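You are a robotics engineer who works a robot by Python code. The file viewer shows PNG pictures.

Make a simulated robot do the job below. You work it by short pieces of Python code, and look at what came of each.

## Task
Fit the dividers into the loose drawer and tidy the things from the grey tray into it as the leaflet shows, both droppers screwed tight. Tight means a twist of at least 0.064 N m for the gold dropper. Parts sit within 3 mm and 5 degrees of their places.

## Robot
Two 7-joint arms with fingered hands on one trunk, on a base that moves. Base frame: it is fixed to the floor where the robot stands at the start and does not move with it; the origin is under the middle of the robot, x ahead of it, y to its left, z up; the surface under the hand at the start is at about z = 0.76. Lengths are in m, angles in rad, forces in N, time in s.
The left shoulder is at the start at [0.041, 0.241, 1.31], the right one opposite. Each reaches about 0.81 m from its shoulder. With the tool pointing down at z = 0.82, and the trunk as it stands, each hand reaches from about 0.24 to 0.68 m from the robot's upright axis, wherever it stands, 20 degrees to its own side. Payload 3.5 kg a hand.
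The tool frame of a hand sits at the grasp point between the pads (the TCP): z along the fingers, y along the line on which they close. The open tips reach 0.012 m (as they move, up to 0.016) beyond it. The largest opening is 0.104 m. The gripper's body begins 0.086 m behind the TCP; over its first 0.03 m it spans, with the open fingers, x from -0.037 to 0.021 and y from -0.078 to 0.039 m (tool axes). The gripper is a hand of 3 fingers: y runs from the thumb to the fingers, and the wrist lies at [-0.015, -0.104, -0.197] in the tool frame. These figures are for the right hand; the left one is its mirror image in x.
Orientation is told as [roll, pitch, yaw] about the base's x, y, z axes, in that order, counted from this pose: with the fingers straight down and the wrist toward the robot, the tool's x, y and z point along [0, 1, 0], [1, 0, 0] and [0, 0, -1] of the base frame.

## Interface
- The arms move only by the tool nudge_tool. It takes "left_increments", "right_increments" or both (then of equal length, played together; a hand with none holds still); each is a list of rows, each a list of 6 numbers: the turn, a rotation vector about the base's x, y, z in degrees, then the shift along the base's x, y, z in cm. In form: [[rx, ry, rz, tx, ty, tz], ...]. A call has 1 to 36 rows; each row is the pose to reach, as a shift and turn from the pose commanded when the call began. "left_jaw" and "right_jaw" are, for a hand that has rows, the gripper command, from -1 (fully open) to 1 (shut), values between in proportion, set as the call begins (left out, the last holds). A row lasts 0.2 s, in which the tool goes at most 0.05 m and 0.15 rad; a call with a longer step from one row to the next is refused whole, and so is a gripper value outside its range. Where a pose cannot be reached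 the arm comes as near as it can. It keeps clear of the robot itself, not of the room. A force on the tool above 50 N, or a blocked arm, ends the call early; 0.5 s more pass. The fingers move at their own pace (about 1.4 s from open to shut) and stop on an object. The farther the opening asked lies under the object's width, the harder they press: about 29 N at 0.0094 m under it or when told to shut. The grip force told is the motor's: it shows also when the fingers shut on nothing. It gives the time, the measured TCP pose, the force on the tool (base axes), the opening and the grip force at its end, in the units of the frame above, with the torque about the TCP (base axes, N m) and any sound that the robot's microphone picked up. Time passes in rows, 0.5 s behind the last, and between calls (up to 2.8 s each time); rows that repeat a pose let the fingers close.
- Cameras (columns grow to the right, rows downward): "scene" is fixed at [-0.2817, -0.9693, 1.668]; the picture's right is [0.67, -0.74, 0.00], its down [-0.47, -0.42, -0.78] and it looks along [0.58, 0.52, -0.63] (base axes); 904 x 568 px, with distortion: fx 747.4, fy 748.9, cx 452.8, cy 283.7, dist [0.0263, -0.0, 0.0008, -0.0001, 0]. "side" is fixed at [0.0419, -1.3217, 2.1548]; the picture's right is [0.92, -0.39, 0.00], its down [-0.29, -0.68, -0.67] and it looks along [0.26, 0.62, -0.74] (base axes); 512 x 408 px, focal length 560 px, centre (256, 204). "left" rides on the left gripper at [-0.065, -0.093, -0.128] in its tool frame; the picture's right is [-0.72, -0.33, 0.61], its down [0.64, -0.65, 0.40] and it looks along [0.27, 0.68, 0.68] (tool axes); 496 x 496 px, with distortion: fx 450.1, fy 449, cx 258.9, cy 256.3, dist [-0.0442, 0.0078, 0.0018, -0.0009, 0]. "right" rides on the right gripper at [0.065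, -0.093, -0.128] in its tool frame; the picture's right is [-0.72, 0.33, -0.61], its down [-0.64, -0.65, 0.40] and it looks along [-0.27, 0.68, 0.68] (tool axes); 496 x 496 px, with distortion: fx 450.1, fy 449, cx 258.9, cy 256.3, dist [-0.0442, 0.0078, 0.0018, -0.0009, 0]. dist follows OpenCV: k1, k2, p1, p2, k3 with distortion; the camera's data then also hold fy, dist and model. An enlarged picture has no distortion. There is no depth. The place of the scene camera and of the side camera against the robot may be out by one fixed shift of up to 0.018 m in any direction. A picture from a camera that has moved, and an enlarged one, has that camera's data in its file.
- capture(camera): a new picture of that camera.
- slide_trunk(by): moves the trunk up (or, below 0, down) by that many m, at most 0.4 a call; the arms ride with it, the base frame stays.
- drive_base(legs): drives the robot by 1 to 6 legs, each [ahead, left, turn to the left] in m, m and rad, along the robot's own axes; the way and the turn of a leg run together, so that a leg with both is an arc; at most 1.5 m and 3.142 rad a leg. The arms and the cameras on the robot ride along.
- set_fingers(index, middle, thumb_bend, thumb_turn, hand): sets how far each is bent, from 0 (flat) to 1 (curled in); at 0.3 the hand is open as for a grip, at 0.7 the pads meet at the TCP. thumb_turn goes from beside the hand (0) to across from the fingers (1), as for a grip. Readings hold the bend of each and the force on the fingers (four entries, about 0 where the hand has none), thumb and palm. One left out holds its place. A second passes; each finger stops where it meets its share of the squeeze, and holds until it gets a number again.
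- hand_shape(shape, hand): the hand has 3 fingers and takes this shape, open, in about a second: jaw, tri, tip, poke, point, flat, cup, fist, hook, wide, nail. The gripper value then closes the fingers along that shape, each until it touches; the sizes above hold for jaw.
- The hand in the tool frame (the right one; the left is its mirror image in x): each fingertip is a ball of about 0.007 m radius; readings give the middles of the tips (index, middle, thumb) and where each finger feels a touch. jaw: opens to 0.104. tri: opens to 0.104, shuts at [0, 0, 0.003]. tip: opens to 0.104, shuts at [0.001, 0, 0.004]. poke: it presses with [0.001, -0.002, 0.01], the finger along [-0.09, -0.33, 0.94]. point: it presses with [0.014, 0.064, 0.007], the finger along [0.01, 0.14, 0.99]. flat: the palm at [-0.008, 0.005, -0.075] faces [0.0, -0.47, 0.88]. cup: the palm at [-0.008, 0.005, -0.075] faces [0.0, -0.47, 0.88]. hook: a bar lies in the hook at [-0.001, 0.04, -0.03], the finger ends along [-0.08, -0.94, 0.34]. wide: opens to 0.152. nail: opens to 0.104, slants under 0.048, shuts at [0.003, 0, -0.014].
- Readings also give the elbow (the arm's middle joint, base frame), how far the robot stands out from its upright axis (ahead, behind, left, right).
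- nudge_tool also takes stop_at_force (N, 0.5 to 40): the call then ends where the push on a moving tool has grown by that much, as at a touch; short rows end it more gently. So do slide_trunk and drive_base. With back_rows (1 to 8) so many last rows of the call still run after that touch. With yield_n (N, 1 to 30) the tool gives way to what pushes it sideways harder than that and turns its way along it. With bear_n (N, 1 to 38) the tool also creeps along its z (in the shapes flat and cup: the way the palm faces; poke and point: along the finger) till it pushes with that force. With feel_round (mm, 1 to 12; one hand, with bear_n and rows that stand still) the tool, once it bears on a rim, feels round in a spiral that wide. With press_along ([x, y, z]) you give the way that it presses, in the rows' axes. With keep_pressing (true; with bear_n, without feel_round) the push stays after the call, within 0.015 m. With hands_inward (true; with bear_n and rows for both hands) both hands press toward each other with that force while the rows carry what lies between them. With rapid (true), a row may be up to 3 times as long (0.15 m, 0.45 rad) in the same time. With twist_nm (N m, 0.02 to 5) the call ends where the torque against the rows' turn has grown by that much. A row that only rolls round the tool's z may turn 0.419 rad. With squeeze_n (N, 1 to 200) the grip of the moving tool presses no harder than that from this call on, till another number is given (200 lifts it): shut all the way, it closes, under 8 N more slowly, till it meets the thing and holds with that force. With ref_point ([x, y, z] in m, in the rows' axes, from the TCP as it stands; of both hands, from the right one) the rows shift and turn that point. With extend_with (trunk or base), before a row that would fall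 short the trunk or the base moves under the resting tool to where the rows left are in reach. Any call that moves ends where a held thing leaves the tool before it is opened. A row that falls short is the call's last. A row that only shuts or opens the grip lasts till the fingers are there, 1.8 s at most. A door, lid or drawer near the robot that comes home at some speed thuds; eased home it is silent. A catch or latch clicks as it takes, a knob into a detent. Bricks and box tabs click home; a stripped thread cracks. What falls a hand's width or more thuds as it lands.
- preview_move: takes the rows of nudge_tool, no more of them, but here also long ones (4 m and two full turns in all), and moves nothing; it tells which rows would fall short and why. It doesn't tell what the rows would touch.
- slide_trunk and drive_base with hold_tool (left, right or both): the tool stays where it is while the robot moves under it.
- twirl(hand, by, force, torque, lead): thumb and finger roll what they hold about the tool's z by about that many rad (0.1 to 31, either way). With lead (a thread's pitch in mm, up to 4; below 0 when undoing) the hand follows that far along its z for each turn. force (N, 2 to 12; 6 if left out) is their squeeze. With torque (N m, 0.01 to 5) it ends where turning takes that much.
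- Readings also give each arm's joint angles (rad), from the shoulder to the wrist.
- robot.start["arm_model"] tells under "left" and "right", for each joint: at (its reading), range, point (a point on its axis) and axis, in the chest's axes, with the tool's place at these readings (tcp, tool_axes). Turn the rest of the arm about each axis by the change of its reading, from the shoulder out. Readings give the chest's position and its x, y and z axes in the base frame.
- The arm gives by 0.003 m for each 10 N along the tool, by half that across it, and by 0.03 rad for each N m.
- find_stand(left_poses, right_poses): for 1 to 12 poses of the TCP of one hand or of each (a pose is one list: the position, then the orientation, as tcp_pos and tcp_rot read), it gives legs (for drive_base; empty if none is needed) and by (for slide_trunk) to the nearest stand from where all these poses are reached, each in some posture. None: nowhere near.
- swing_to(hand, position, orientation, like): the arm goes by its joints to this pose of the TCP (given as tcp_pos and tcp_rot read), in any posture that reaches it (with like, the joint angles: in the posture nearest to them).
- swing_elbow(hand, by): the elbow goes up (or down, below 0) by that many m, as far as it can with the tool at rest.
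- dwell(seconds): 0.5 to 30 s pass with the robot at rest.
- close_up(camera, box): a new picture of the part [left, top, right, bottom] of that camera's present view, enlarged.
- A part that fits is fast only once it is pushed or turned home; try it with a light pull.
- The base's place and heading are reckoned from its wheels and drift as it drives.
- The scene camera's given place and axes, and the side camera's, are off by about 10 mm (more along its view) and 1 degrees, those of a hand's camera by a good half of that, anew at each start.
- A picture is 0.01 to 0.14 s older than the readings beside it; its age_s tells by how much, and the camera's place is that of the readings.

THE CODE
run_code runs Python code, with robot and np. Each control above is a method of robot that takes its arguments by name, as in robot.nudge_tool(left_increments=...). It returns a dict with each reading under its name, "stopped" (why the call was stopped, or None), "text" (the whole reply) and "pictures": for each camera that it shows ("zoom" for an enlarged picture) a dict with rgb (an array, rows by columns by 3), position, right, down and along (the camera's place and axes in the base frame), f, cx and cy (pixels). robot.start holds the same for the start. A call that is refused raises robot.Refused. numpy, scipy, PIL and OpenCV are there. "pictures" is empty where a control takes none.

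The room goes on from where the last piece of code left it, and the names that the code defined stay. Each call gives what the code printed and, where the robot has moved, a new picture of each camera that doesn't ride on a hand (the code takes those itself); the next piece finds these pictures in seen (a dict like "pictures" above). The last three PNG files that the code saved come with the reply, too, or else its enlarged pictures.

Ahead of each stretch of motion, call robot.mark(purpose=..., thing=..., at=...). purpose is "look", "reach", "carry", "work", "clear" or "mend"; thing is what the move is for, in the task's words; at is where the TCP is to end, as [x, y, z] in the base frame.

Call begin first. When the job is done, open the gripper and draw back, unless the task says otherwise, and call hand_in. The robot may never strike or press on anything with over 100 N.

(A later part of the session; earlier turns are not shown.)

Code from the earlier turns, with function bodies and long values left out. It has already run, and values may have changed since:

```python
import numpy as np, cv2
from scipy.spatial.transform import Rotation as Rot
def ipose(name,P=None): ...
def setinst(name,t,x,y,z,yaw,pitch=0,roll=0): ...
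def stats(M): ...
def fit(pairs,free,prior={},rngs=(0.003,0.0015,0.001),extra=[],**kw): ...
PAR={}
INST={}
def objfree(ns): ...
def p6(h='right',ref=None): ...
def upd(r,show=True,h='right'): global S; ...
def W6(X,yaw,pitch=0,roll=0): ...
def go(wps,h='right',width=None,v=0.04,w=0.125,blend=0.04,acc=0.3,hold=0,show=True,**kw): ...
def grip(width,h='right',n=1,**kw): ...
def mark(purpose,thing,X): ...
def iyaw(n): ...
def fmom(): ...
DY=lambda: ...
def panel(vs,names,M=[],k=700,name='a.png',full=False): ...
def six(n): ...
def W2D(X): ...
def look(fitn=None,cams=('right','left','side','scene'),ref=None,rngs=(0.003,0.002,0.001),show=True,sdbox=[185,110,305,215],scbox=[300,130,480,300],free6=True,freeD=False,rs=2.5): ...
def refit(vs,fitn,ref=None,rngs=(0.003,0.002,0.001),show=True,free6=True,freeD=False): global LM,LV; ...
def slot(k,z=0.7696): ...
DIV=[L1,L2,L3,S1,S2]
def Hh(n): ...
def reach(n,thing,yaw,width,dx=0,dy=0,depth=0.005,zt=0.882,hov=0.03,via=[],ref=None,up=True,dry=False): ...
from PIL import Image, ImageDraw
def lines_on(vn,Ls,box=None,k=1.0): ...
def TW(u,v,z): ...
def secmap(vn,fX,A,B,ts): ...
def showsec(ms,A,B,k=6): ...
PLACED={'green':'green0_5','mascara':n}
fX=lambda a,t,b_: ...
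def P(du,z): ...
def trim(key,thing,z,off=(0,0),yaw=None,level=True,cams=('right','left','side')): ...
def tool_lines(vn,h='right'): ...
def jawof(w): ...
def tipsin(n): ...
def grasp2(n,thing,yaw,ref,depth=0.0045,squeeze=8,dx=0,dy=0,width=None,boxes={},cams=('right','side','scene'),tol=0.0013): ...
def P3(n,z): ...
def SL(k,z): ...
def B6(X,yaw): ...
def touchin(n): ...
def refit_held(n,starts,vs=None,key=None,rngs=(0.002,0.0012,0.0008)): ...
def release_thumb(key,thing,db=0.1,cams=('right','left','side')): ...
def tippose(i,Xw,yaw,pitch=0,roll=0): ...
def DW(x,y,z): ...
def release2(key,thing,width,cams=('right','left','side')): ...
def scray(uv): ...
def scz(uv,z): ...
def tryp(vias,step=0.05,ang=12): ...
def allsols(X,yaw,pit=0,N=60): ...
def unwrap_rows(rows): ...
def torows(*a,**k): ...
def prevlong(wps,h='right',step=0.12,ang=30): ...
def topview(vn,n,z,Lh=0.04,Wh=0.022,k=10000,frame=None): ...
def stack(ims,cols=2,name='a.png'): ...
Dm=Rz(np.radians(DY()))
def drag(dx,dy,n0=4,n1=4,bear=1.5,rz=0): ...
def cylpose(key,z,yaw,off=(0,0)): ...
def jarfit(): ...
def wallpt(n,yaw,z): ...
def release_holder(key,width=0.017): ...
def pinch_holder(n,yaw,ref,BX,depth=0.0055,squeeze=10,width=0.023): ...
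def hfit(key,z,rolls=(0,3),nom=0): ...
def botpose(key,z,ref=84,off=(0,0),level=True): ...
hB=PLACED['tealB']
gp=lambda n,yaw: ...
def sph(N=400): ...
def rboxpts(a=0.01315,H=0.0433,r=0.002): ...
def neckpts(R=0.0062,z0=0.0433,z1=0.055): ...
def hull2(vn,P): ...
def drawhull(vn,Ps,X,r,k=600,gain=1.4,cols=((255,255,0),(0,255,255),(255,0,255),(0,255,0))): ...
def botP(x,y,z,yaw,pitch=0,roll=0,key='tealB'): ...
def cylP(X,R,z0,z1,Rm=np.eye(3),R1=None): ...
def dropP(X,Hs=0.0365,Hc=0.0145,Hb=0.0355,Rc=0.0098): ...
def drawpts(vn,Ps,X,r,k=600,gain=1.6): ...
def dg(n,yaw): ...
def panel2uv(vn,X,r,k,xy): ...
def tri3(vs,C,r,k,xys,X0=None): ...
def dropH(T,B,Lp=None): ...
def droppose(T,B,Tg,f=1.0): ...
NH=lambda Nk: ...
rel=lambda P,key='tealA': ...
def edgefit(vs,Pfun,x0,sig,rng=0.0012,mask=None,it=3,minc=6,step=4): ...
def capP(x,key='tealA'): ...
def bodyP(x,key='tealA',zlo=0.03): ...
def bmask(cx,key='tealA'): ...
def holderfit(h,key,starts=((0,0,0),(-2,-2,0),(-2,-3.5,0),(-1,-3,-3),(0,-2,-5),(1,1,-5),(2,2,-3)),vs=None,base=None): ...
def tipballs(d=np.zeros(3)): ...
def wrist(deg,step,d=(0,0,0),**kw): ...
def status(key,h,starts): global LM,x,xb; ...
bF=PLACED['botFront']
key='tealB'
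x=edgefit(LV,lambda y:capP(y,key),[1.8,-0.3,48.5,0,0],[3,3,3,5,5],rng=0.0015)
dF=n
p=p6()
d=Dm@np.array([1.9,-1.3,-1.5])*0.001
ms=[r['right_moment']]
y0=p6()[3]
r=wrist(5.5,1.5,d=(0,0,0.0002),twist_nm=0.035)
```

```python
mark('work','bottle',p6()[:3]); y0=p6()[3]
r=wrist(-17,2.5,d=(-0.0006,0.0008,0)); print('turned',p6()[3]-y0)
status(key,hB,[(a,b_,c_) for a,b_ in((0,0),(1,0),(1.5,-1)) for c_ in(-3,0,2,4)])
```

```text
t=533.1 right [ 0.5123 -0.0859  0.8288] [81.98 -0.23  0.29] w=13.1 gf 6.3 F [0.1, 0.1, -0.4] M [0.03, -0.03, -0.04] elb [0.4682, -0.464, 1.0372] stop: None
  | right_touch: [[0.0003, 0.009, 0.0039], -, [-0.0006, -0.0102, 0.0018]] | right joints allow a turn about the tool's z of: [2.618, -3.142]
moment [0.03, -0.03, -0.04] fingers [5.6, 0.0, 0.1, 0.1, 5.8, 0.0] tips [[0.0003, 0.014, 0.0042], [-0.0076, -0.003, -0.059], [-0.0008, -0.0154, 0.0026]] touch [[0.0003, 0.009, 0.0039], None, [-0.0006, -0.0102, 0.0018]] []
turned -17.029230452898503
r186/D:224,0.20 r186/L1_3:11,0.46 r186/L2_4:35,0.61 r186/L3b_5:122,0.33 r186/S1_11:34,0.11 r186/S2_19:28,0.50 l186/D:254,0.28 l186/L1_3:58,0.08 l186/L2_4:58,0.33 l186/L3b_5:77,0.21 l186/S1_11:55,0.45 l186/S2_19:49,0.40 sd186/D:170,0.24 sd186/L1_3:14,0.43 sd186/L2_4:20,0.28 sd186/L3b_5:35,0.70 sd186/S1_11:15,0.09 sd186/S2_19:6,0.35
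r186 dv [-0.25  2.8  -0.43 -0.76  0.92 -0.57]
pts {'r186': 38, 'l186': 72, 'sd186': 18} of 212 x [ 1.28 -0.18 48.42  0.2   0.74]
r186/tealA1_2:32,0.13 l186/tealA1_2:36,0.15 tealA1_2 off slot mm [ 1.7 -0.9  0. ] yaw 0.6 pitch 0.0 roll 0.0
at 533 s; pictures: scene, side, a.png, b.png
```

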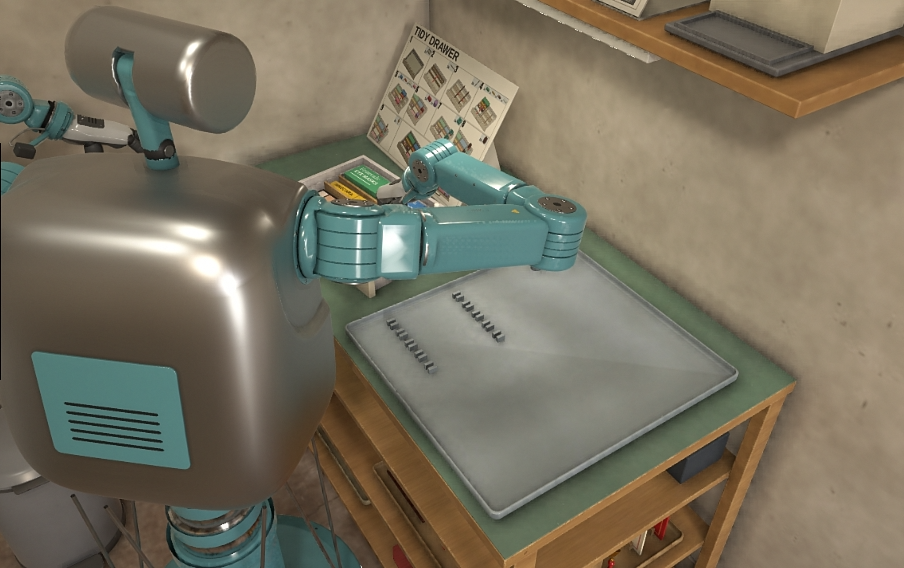

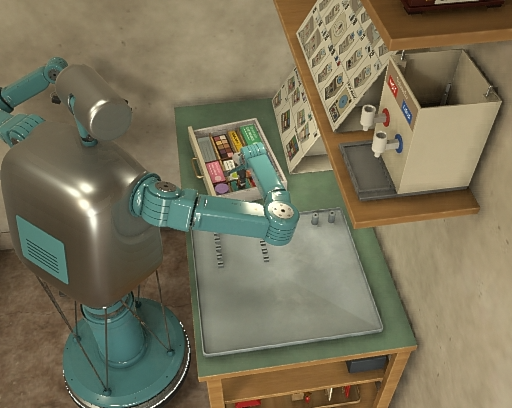

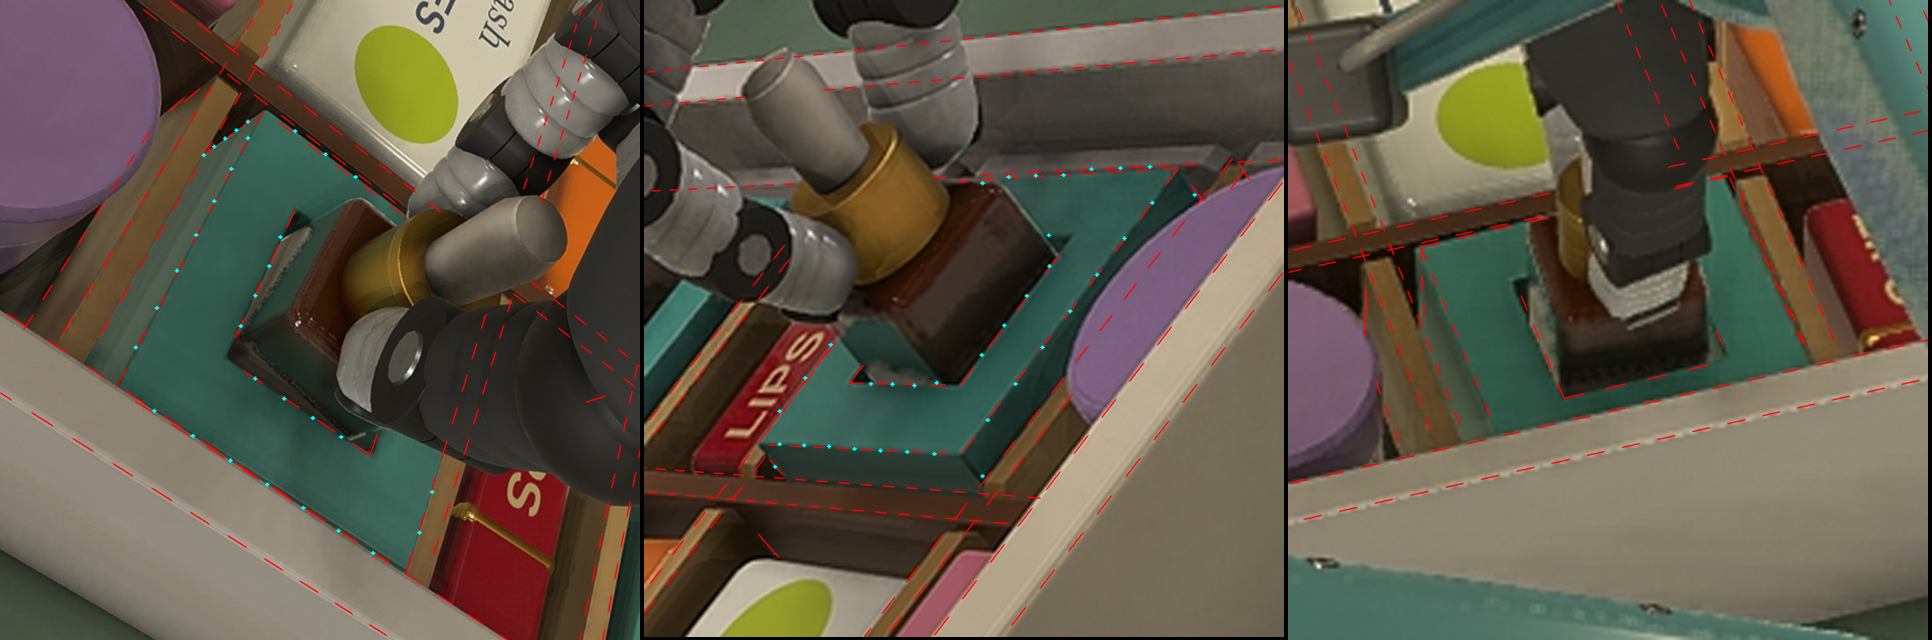

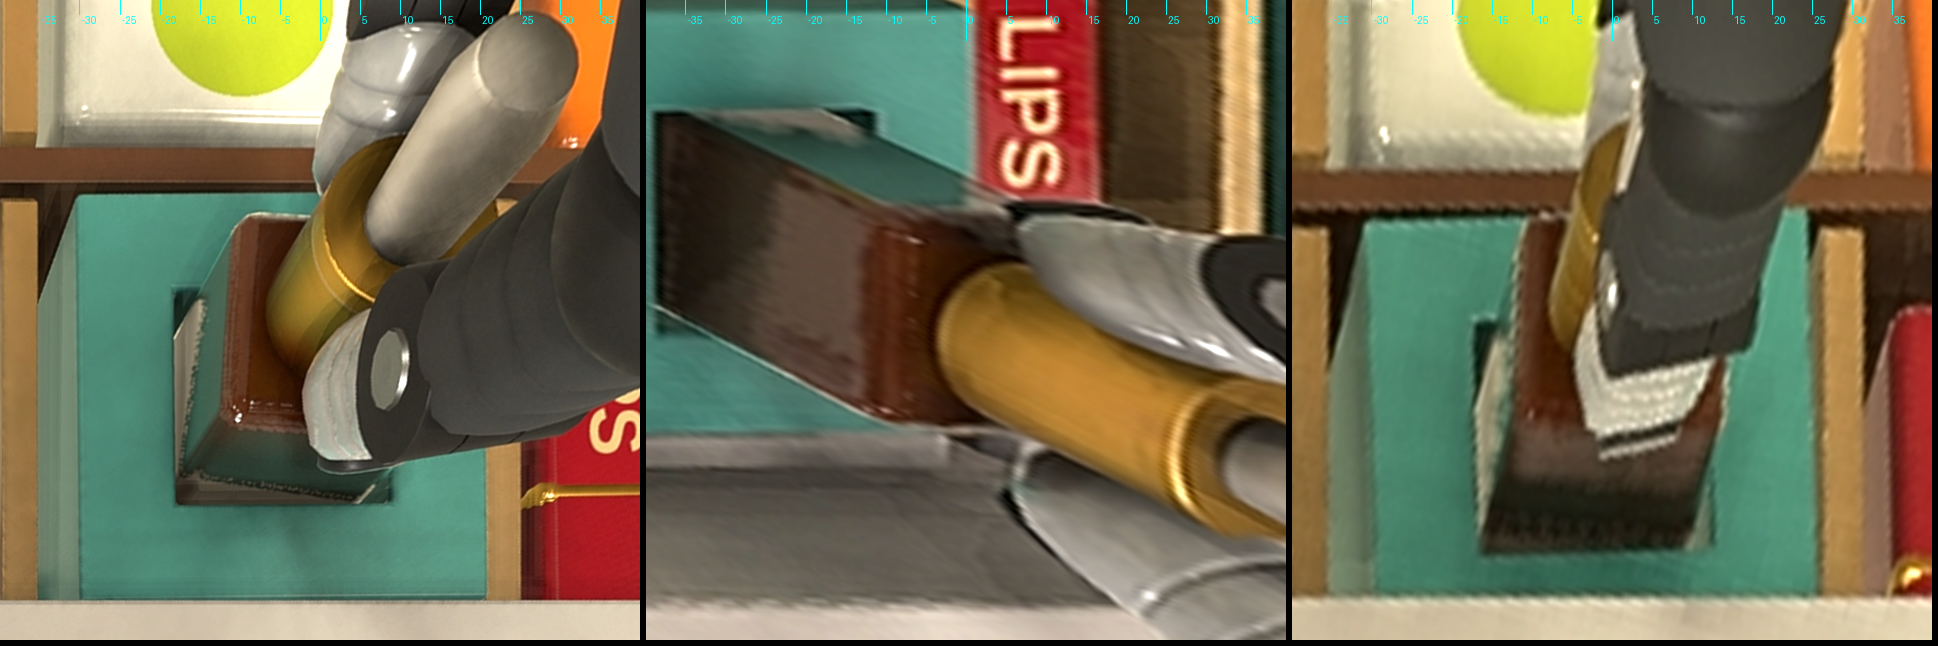

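```python
y0=p6()[3]
r=wrist(4.2,1.5,d=(-0.0008,0.0002,0)); print('turned',p6()[3]-y0)
status(key,hB,[(a,b_,c_) for a,b_ in((0,0),(1,0),(1.5,-1)) for c_ in(-3,0,2)])
```

```text
t=534.0 right [ 0.5112 -0.0856  0.8291] [86.27 -0.52  0.34] w=13.1 gf 5.8 F [1.2, -0.2, 0.6] M [0.0, 0.0, 0.01] elb [0.4694, -0.4624, 1.0378] stop: None
  | right_touch: [[0.0006, 0.0086, 0.0039], -, [0.0001, -0.01, 0.0017]] | right joints allow a turn about the tool's z of: [2.618, -3.142]
moment [0.0, 0.0, 0.01] fingers [5.8, 0.1, 0.1, 0.0, 5.9, 0.0] tips [[0.0003, 0.014, 0.0042], [-0.0076, -0.003, -0.059], [-0.0008, -0.0154, 0.0026]] touch [[0.0006, 0.0086, 0.0039], None, [0.0001, -0.01, 0.0017]] []
turned 4.3224168313766995
r187/D:231,0.25 r187/L1_3:6,0.53 r187/L2_4:26,0.62 r187/L3b_5:124,0.34 r187/S1_11:31,0.12 r187/S2_19:25,0.48 l187/D:251,0.28 l187/L1_3:60,0.08 l187/L2_4:57,0.31 l187/L3b_5:75,0.21 l187/S1_11:55,0.42 l187/S2_19:49,0.40 sd187/D:168,0.24 sd187/L1_3:15,0.44 sd187/L2_4:22,0.28 sd187/L3b_5:36,0.71 sd187/S1_11:15,0.09 sd187/S2_19:4,0.41
r187 dv [-0.73  2.42 -2.35 -0.69  0.94 -0.15]
pts {'r187': 54, 'l187': 75, 'sd187': 7} of 211 x [ 0.58 -0.22 48.42  0.12 -0.88]
r187/tealA1_2:28,0.11 l187/tealA1_2:36,0.18 tealA1_2 off slot mm [ 1.7 -0.9  0. ] yaw 0.7 pitch 0.0 roll 0.0
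at 534 s; pictures: scene, side, a.png, b.png
```

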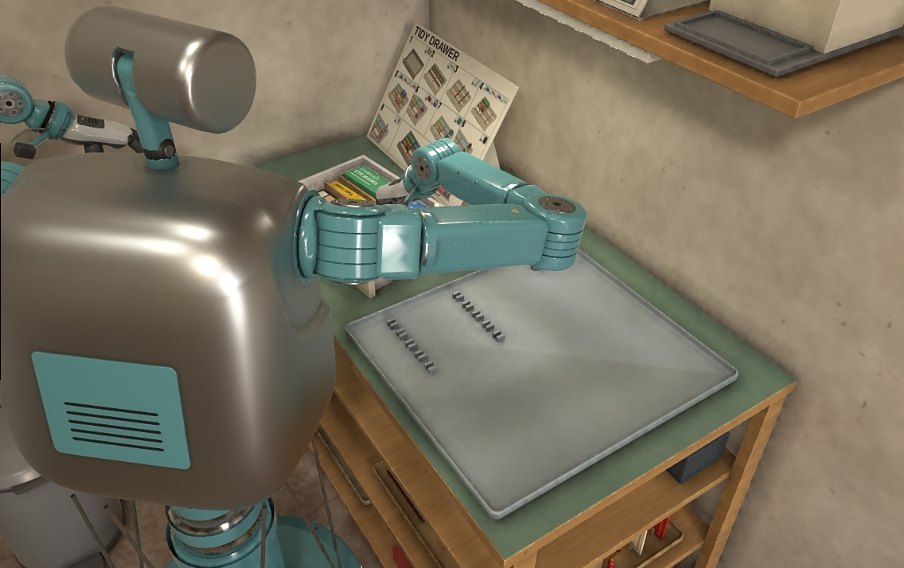

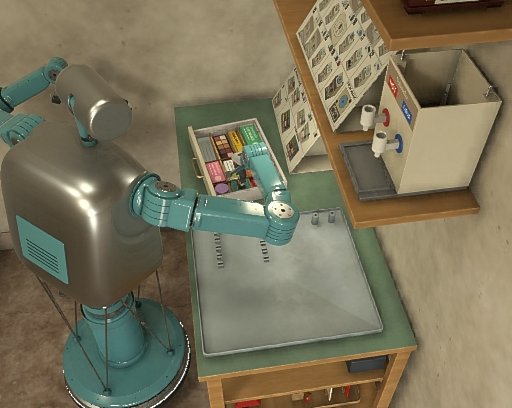

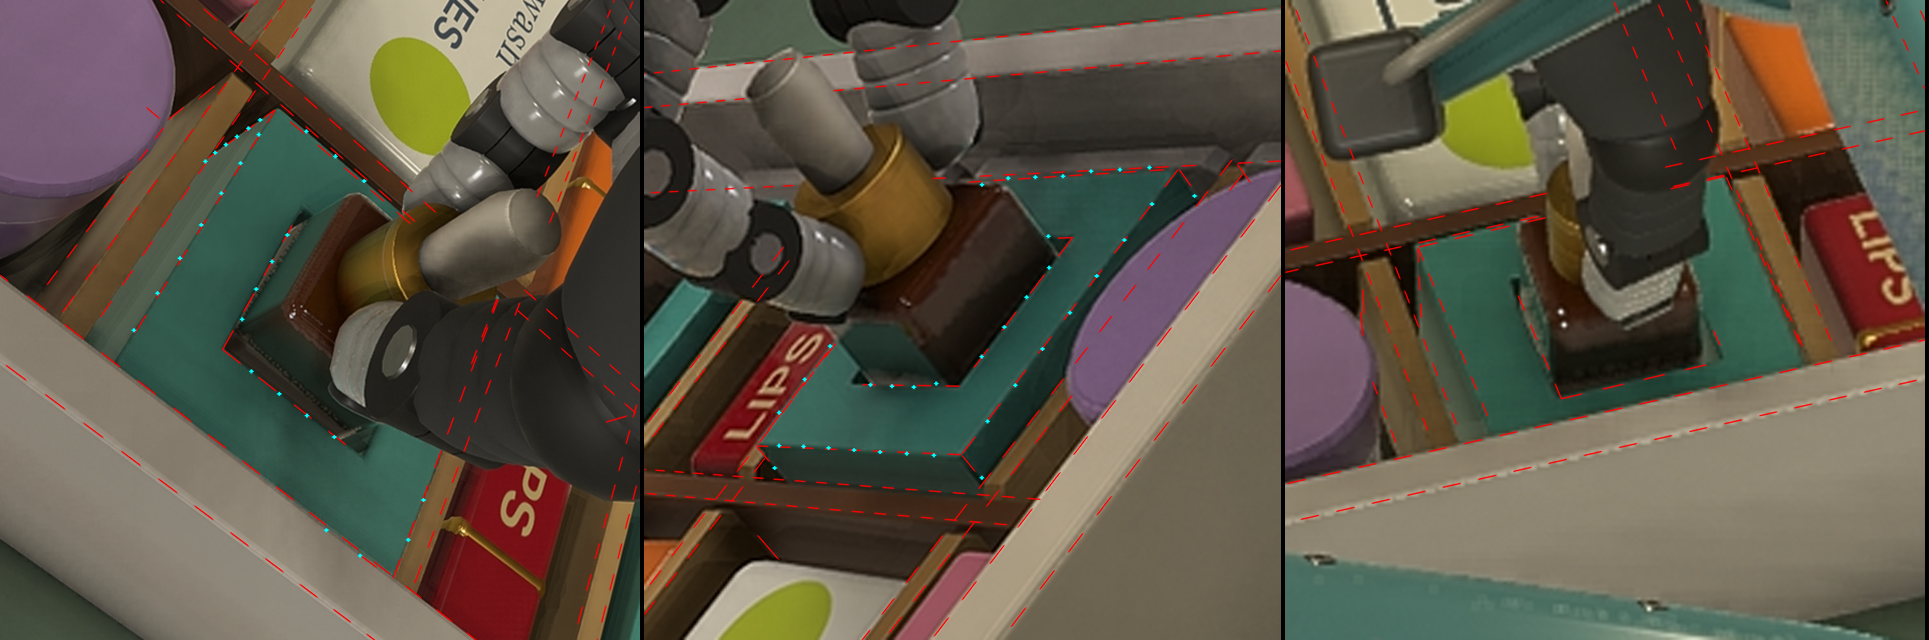

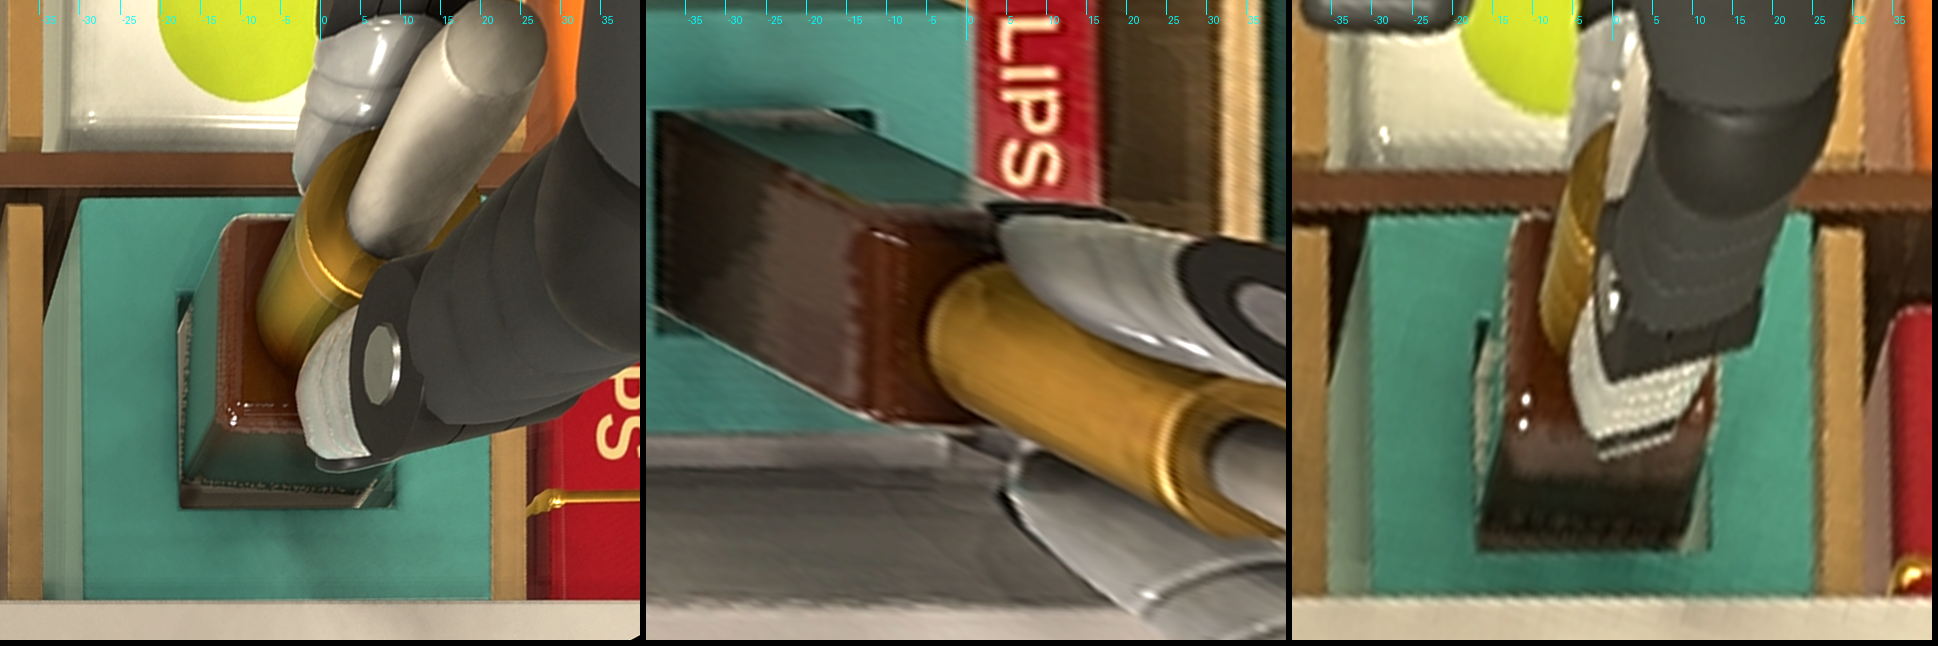

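```python
mark('clear','dropper',p6()[:3]); grip(0.032); fmom()
p=p6(); up=W6([p[0],p[1],0.93],86); mark('clear','dropper',up)
go([up],v=0.02)
setinst(dF,INST[dF],*(slot(key)+Dm@np.array(x[:3])*0.001),0); setinst(bF,INST[bF],*(slot(key)+Dm@[0.0006,-0.0002,0.0033]),np.radians(DY()-1.5))
look([],ref=['D']+DIV,cams=('right','left','side','scene'),show=False,free6=False)
panel(LV[:3],['D']+DIV,[],full=True,k=640)
```

```text
t=535.5 right [ 0.5111 -0.0855  0.8289] [86.27 -0.52  0.34] w=31.7 gf 0.1 F [0.4, 0.4, -0.6] M [0.02, -0.01, 0.02] elb [0.4694, -0.4624, 1.0378] stop: None
  | left_mean force: [-0.04, 0.05, 0.06] | right_mean force: [0.02, -0.04, 0.22] | right joints allow a turn about the tool's z of: [2.618, -3.142]
fingers [0.0, 0.1, 0.1, 0.0, 0.1, 0.0] touch None tips [[-0.0008, 0.0241, 0.0046], [-0.0077, -0.0033, -0.0497], [-0.0007, -0.0239, 0.0029]] moment None
t=537.3 right [ 0.5094 -0.0858  0.9315] [85.87  0.23  0.17] w=31.9 gf 0.1 F [-0.4, -0.1, -0.7] M [0.0, -0.01, -0.03] elb [0.4761, -0.4572, 1.071] stop: None
  | right joints allow a turn about the tool's z of: [2.793, -2.967]
r188/D:233,0.26 r188/L1_3:25,0.19 r188/L2_4:100,0.41 r188/L3b_5:130,0.52 r188/S1_11:45,0.18 r188/S2_19:60,0.36 l188/D:280,0.26 l188/L1_3:66,0.08 l188/L2_4:56,0.31 l188/L3b_5:76,0.20 l188/S1_11:55,0.43 l188/S2_19:49,0.42 sd188/D:116,0.23 sd188/L2_4:17,0.28 sd188/L3b_5:37,0.71 sd188/S1_11:14,0.09 sd188/S2_19:2,0.30 sc188/D:46,0.21 sc188/L1_3:5,0.16 sc188/L2_4:3,0.58
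r188 dv [ 2.66  2.59 -1.96  0.12  1.34 -2.16]
at 537 s; pictures: scene, side, a.png
```

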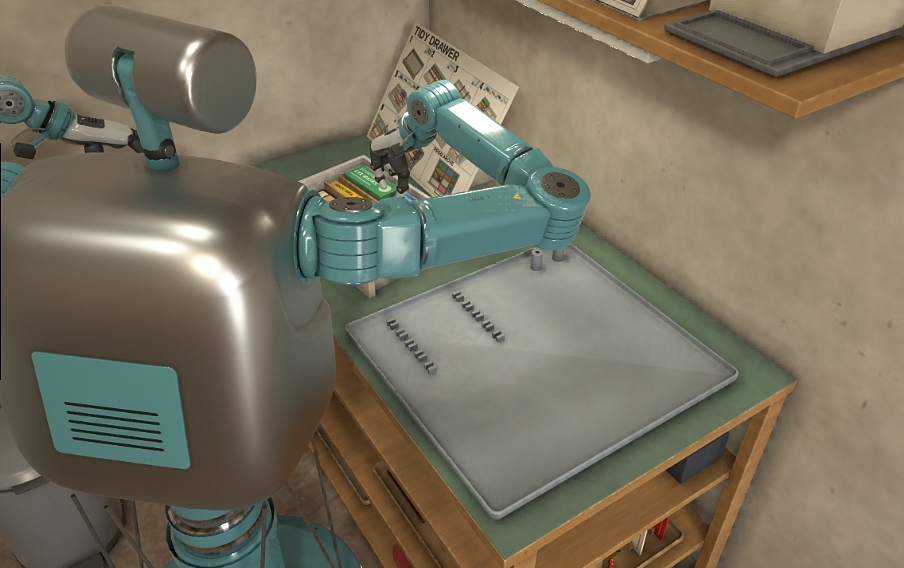

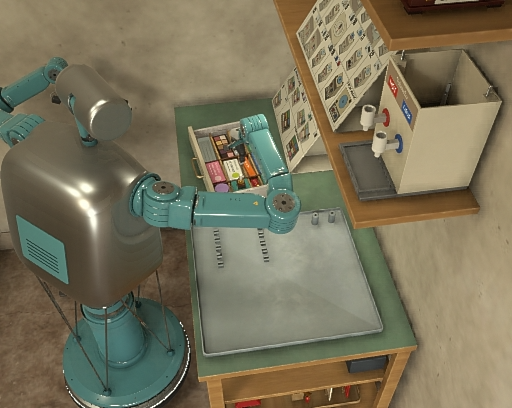

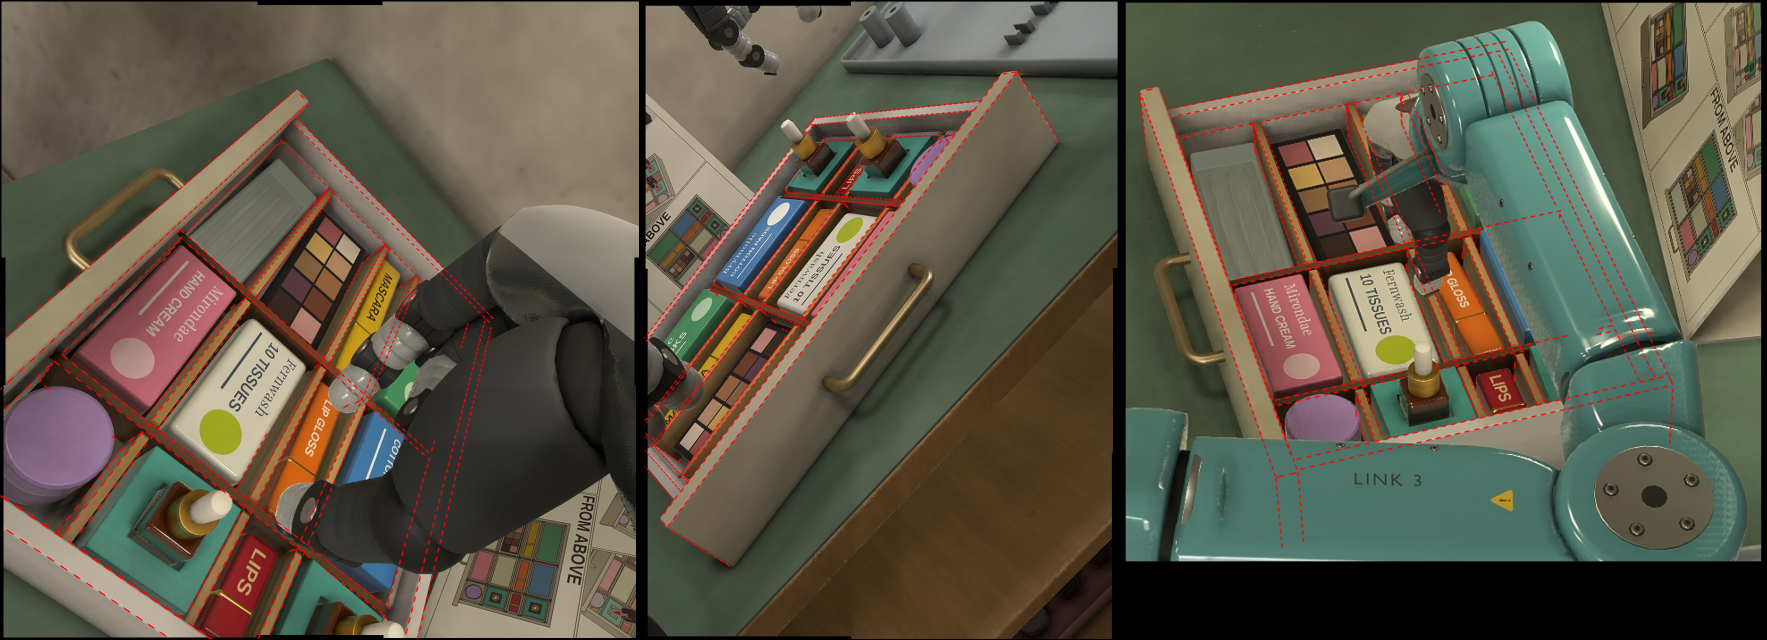

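```python
import copy
PAR0=dict(PAR)
vs=LV[:3]
print(PLACED)
def dpose(q):
    Ro,to=ipose(q); return np.round(W2D(to)*1000-[0,0,769.6],2), np.round(np.degrees(Rot.from_matrix(Dm.T@Ro).as_euler('xyz')),2)
for q in DIV:
    a=dpose(q); pr={q+':'+k:(PAR[q+':'+k],s) for k,s in(('x',0.002),('y',0.002),('z',0.002),('yaw',0.02),('pitch',0.03),('roll',0.03))}
    M,sd=fit([(v,q) for v in vs],six(q),pr,rngs=(0.002,0.001,0.0007)); print(q,a,'->',dpose(q),stats(M))
for k,q in PLACED.items():
    if k.startswith('bot'): continue
    o=(np.round((W2D(ipose(q)[1])-W2D(slot(k)))*1000,1),round(iyaw(q)-DY(),1))
    pr={q+':'+kk:(PAR[q+':'+kk],s) for kk,s in(('x',0.003),('y',0.003),('yaw',0.1))}
    try:
        M,sd=fit([(v,q) for v in vs],objfree([q]),pr,rngs=(0.002,0.001,0.0007)); print(k,o,'->',np.round((W2D(ipose(q)[1])-W2D(slot(k)))*1000,1),round(iyaw(q)-DY(),1),stats(M))
    except Exception as e: print(k,o,'fit failed',e)
```

```text
{'green': 'green0_5', 'mascara': 'mascara0_2', 'palette': 'palette0_3', 'clear': 'clear0_4', 'blue': 'blue0_3', 'gloss': 'gloss0_3', 'tissue': 'tissue0_2', 'pink': 'pink0_4', 'lips': 'lips0_2', 'jar': 'jar0_2', 'tealA': 'tealB0_2', 'tealB': 'tealA1_2', 'botBack': 'botB0_2', 'botFront': 'botA0_1'}
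L1_3 (array([48.8,  0. , -0. ]), array([  0. ,   0. , -90.1])) -> (array([49.08,  0.09,  0.16]), array([  1.32,  -0.04, -90.05])) r188/L1_3:25,0.05 l188/L1_3:65,0.03
L2_4 (array([ 9.92,  0.  , -0.  ]), array([  0.,   0., -90.])) -> (array([10.36,  0.47,  0.22]), array([  0.24,   0.02, -90.  ])) r188/L2_4:110,0.06 l188/L2_4:58,0.08 sd188/L2_4:17,0.20
L3b_5 (array([-56.6,  -0. ,  -0. ]), array([ 0. ,  0. , 89.9])) -> (array([-57.09,   0.41,   0.14]), array([-0.24, -0.02, 89.96])) r188/L3b_5:124,0.09 l188/L3b_5:73,0.04 sd188/L3b_5:40,0.18
S1_11 (array([-0.56, 15.8 , -0.18]), array([ 0.3 ,  0.01, -0.05])) -> (array([-1.17, 15.5 , -0.04]), array([ 0.4 , -0.01, -0.11])) r188/S1_11:40,0.05 l188/S1_11:55,0.17 sd188/S1_11:14,0.08
S2_19 (array([  0.2, -99.4,   0.1]), array([ 0.,  0., -0.])) -> (array([  0.03, -98.86,  -0.11]), array([ 0.23, -0.05, -0.08])) r188/S2_19:59,0.06 l188/S2_19:48,0.06 sd188/S2_19:3,0.27
green (array([1.5, 0. , 0. ]), -89.2) -> [ 1.7 -1.5  0. ] -89.5 r188/green0_5:1,0.33 l188/green0_5:21,0.16
mascara (array([-1. ,  1.8,  0. ]), -87.9) -> [-0.9  1.6  0. ] -87.5 r188/mascara0_2:16,0.25 l188/mascara0_2:9,0.34 sd188/mascara0_2:1,0.42
palette (array([-0.7, -0.4,  0. ]), -88.1) -> [-1.3 -0.2  0. ] -88.0 r188/palette0_3:40,0.15 l188/palette0_3:22,0.45 sd188/palette0_3:15,0.43
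clear (array([1.2, 1.5, 0. ]), -92.2) -> [0.2 2.1 0. ] -92.2 r188/clear0_4:40,0.35 sd188/clear0_4:44,0.27
blue (array([0.5, 1. , 0. ]), -90.5) -> [1.1 1.4 0. ] -89.4 r188/blue0_3:17,0.14 l188/blue0_3:41,0.25
gloss (array([-0.1, -0.2,  0. ]), -85.9) -> [-0.1 -0.7  0. ] -86.3 r188/gloss0_3:17,0.10 l188/gloss0_3:17,0.11
tissue (array([-0. ,  1.4,  0. ]), -91.1) -> [-0.4  1.2  0. ] -91.1 r188/tissue0_2:31,0.08 l188/tissue0_2:17,0.43 sd188/tissue0_2:24,0.21
pink (array([-0.5,  0.9,  0. ]), -89.3) -> [-1.1  1.5  0. ] -89.1 r188/pink0_4:40,0.08 l188/pink0_4:1,0.55 sd188/pink0_4:30,0.46
lips (array([ 0.6, -0.8,  0. ]), -89.0) -> [ 0.4 -1.6  0. ] -88.9 r188/lips0_2:15,0.11 l188/lips0_2:8,0.31
jar (array([-1.2,  0.8,  0. ]), 6.1) -> [-1.5  0.6  0. ] 6.1 r188/jar0_2:21,0.08 l188/jar0_2:7,0.29
tealA (array([-0. ,  0.5,  0. ]), -3.1) -> [0.1 0.4 0. ] -2.9 r188/tealB0_2:19,0.08 l188/tealB0_2:35,0.19
tealB (array([ 1.7, -0.9,  0. ]), -89.3) -> [ 1.3 -0.8  0. ] -89.5 r188/tealA1_2:52,0.11 l188/tealA1_2:35,0.18 sd188/tealA1_2:3,0.32
at 537 s; pictures: none, as the robot has not moved
```

```python
def tv(vn,k_,z=None,Lh=0.036,Wh=0.07,k=5000):
    q=PLACED[k_]; z=Hh(q)-0.001 if z is None else z
    im=topview(vn,None,z,Lh,Wh,k,frame=(Dm,slot(k_))); d=ImageDraw.Draw(im)
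    d.line([Lh*k,0,Lh*k,2*Wh*k],fill=(0,255,255)); d.line([0,Wh*k,2*Lh*k,Wh*k],fill=(0,255,255)); d.text((4,30),k_+' '+vn,fill=(255,255,0)); return im
stack([tv('r188','gloss'),tv('r180','gloss'),tv('r164','gloss'),tv('sd164','gloss'),tv('sd188','gloss')],5)
stack([tv('r188',k_,Lh=0.036,Wh=0.08,k=4500) for k_ in ('clear','palette','mascara','pink','tissue','tealB')],6,name='b.png')
```

```text
at 537 s; pictures: a.png, b.png
```

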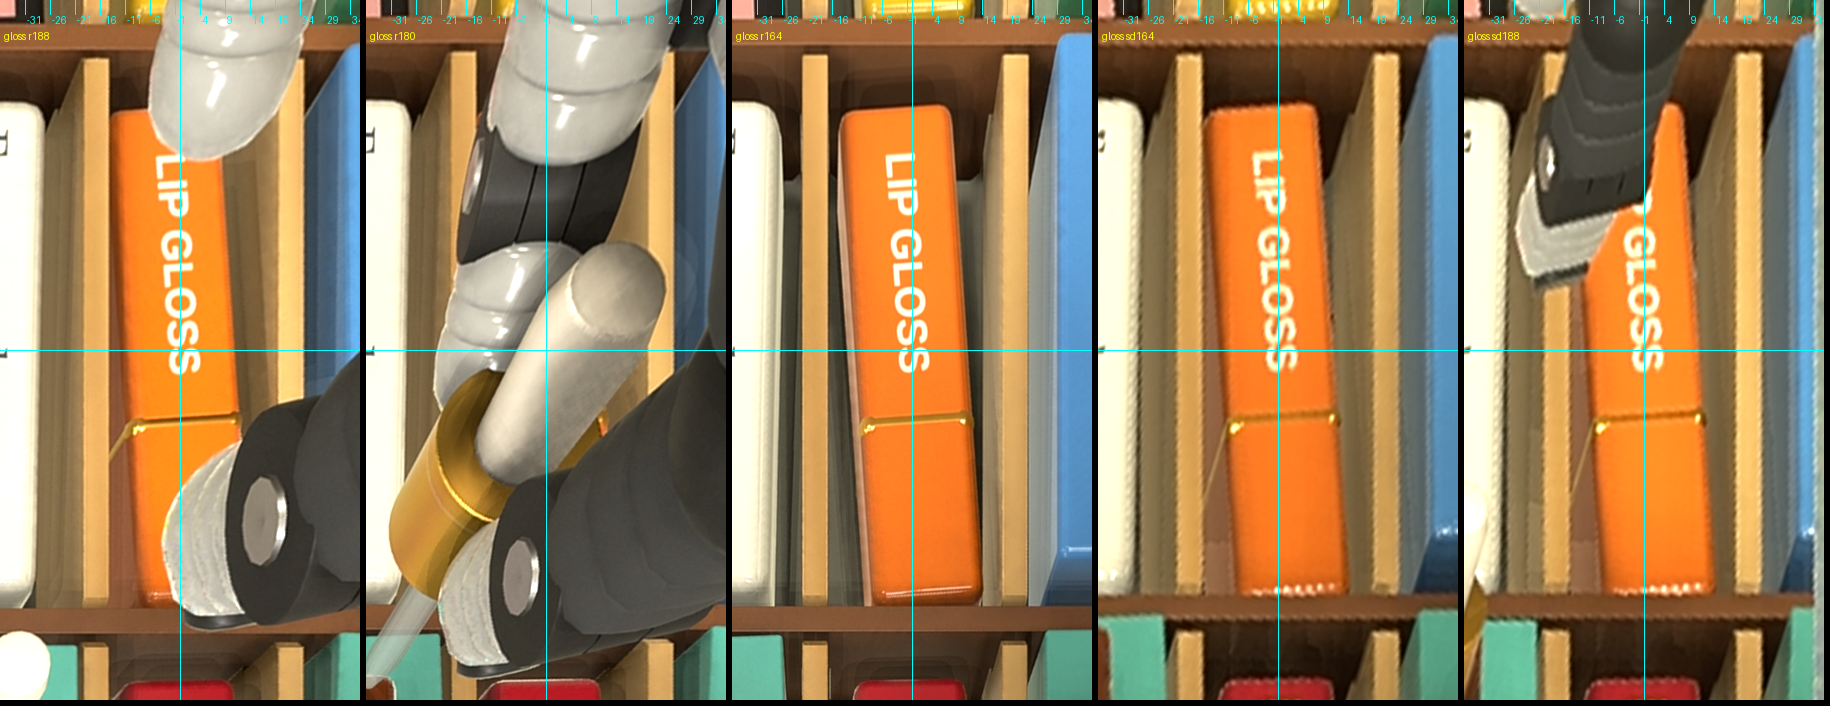

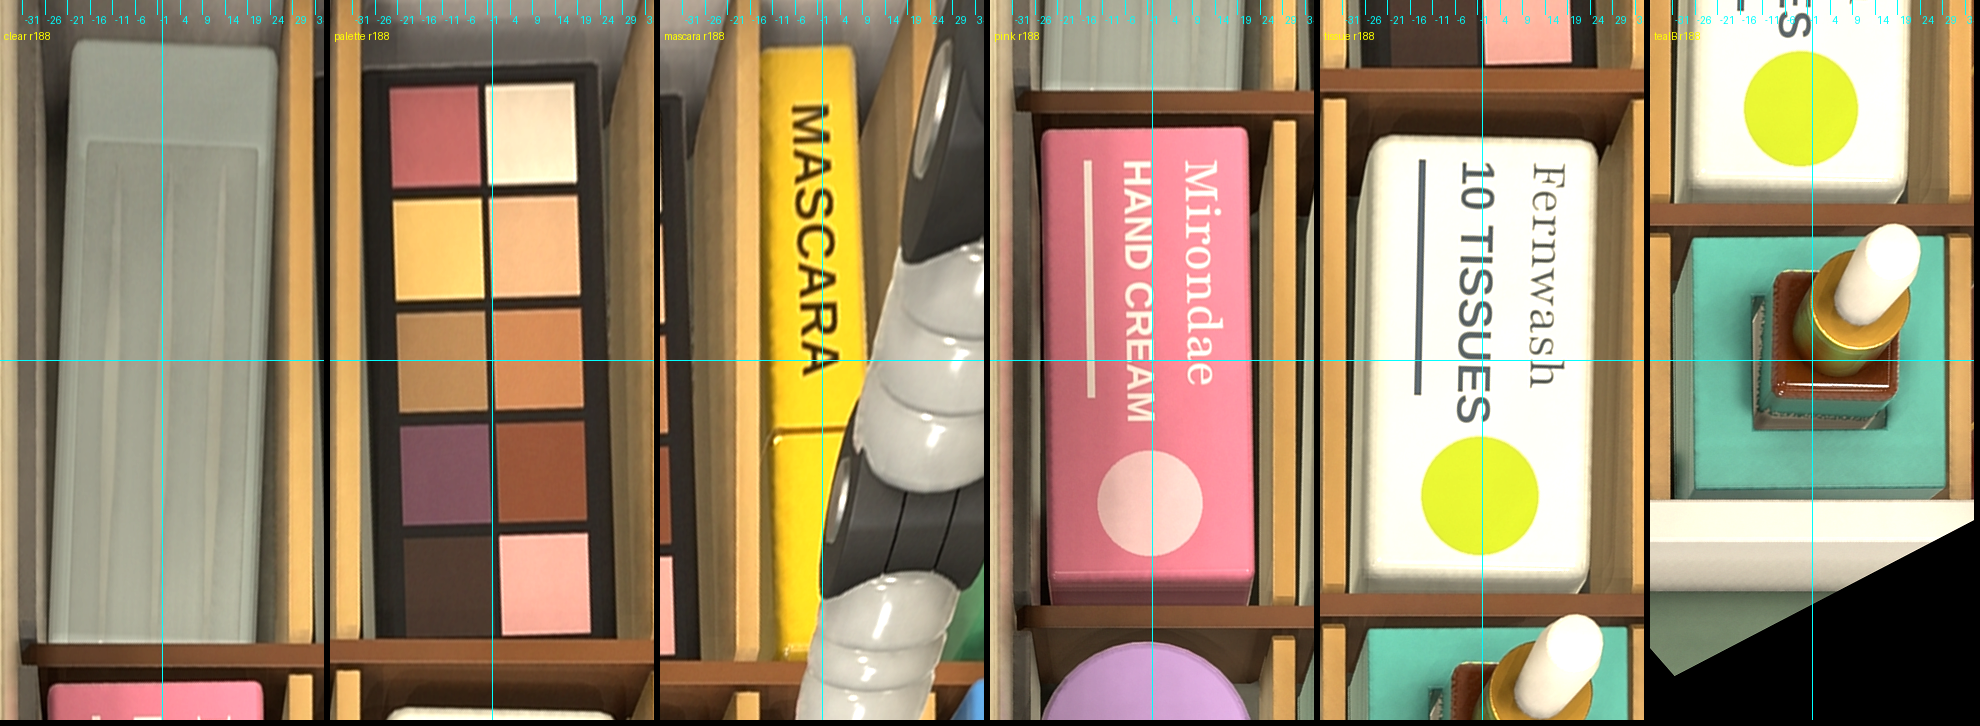

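```python
p=p6(); tg=W6([0.60,-0.45,0.93],72)
wps=[W6([0.565,-0.27,0.94],79),tg]
r=prevlong(wps)
if 'every row' in r['text']:
    mark('clear','drawer',tg)
    go(wps,width=0.104,v=0.04,blend=0.04)
    look([],ref=['D']+DIV,cams=('left','side','scene'),show=False,free6=False)
    im=topview(LV[1],None,0.027,0.15,0.19,3000,frame=(Dm,DW(0,0,0) if abs(DW(0,0,0)[2]-0.7696)<0.002 else np.r_[DW(0,0,0)[:2],0.7696])).rotate(90,expand=True)
    im.save('a.png')
    z=robot.close_up(camera='scene',box=[400,140,490,210]); Image.fromarray(z['pictures']['zoom']['rgb']).save('b.png')
    panel(LV[:2],[],[],full=True,k=800,name='c.png')
```

```text
4 every row is in reach
t=540.2 right [ 0.6005 -0.4519  0.9289] [72.41 -0.11 -0.29] w=99.4 gf 0.0 F [-0.6, 0.2, -0.1] M [0.03, -0.02, -0.02] elb [0.3094, -0.6197, 1.1376] stop: None
  | right joints allow a turn about the tool's z of: [2.443, -1.222]
l189/D:275,0.21 l189/L1_3:64,0.05 l189/L2_4:57,0.07 l189/L3b_5:77,0.05 l189/S1_11:53,0.18 l189/S2_19:49,0.05 sd189/D:294,0.21 sd189/L1_3:43,0.10 sd189/L2_4:49,0.08 sd189/L3b_5:47,0.19 sd189/S1_11:33,0.22 sd189/S2_19:29,0.33 sc189/D:70,0.19 sc189/L1_3:6,0.15 sc189/L2_4:5,0.05 sc189/S1_11:1,0.33
at 540 s; pictures: scene, side, a.png, b.png, c.png
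```

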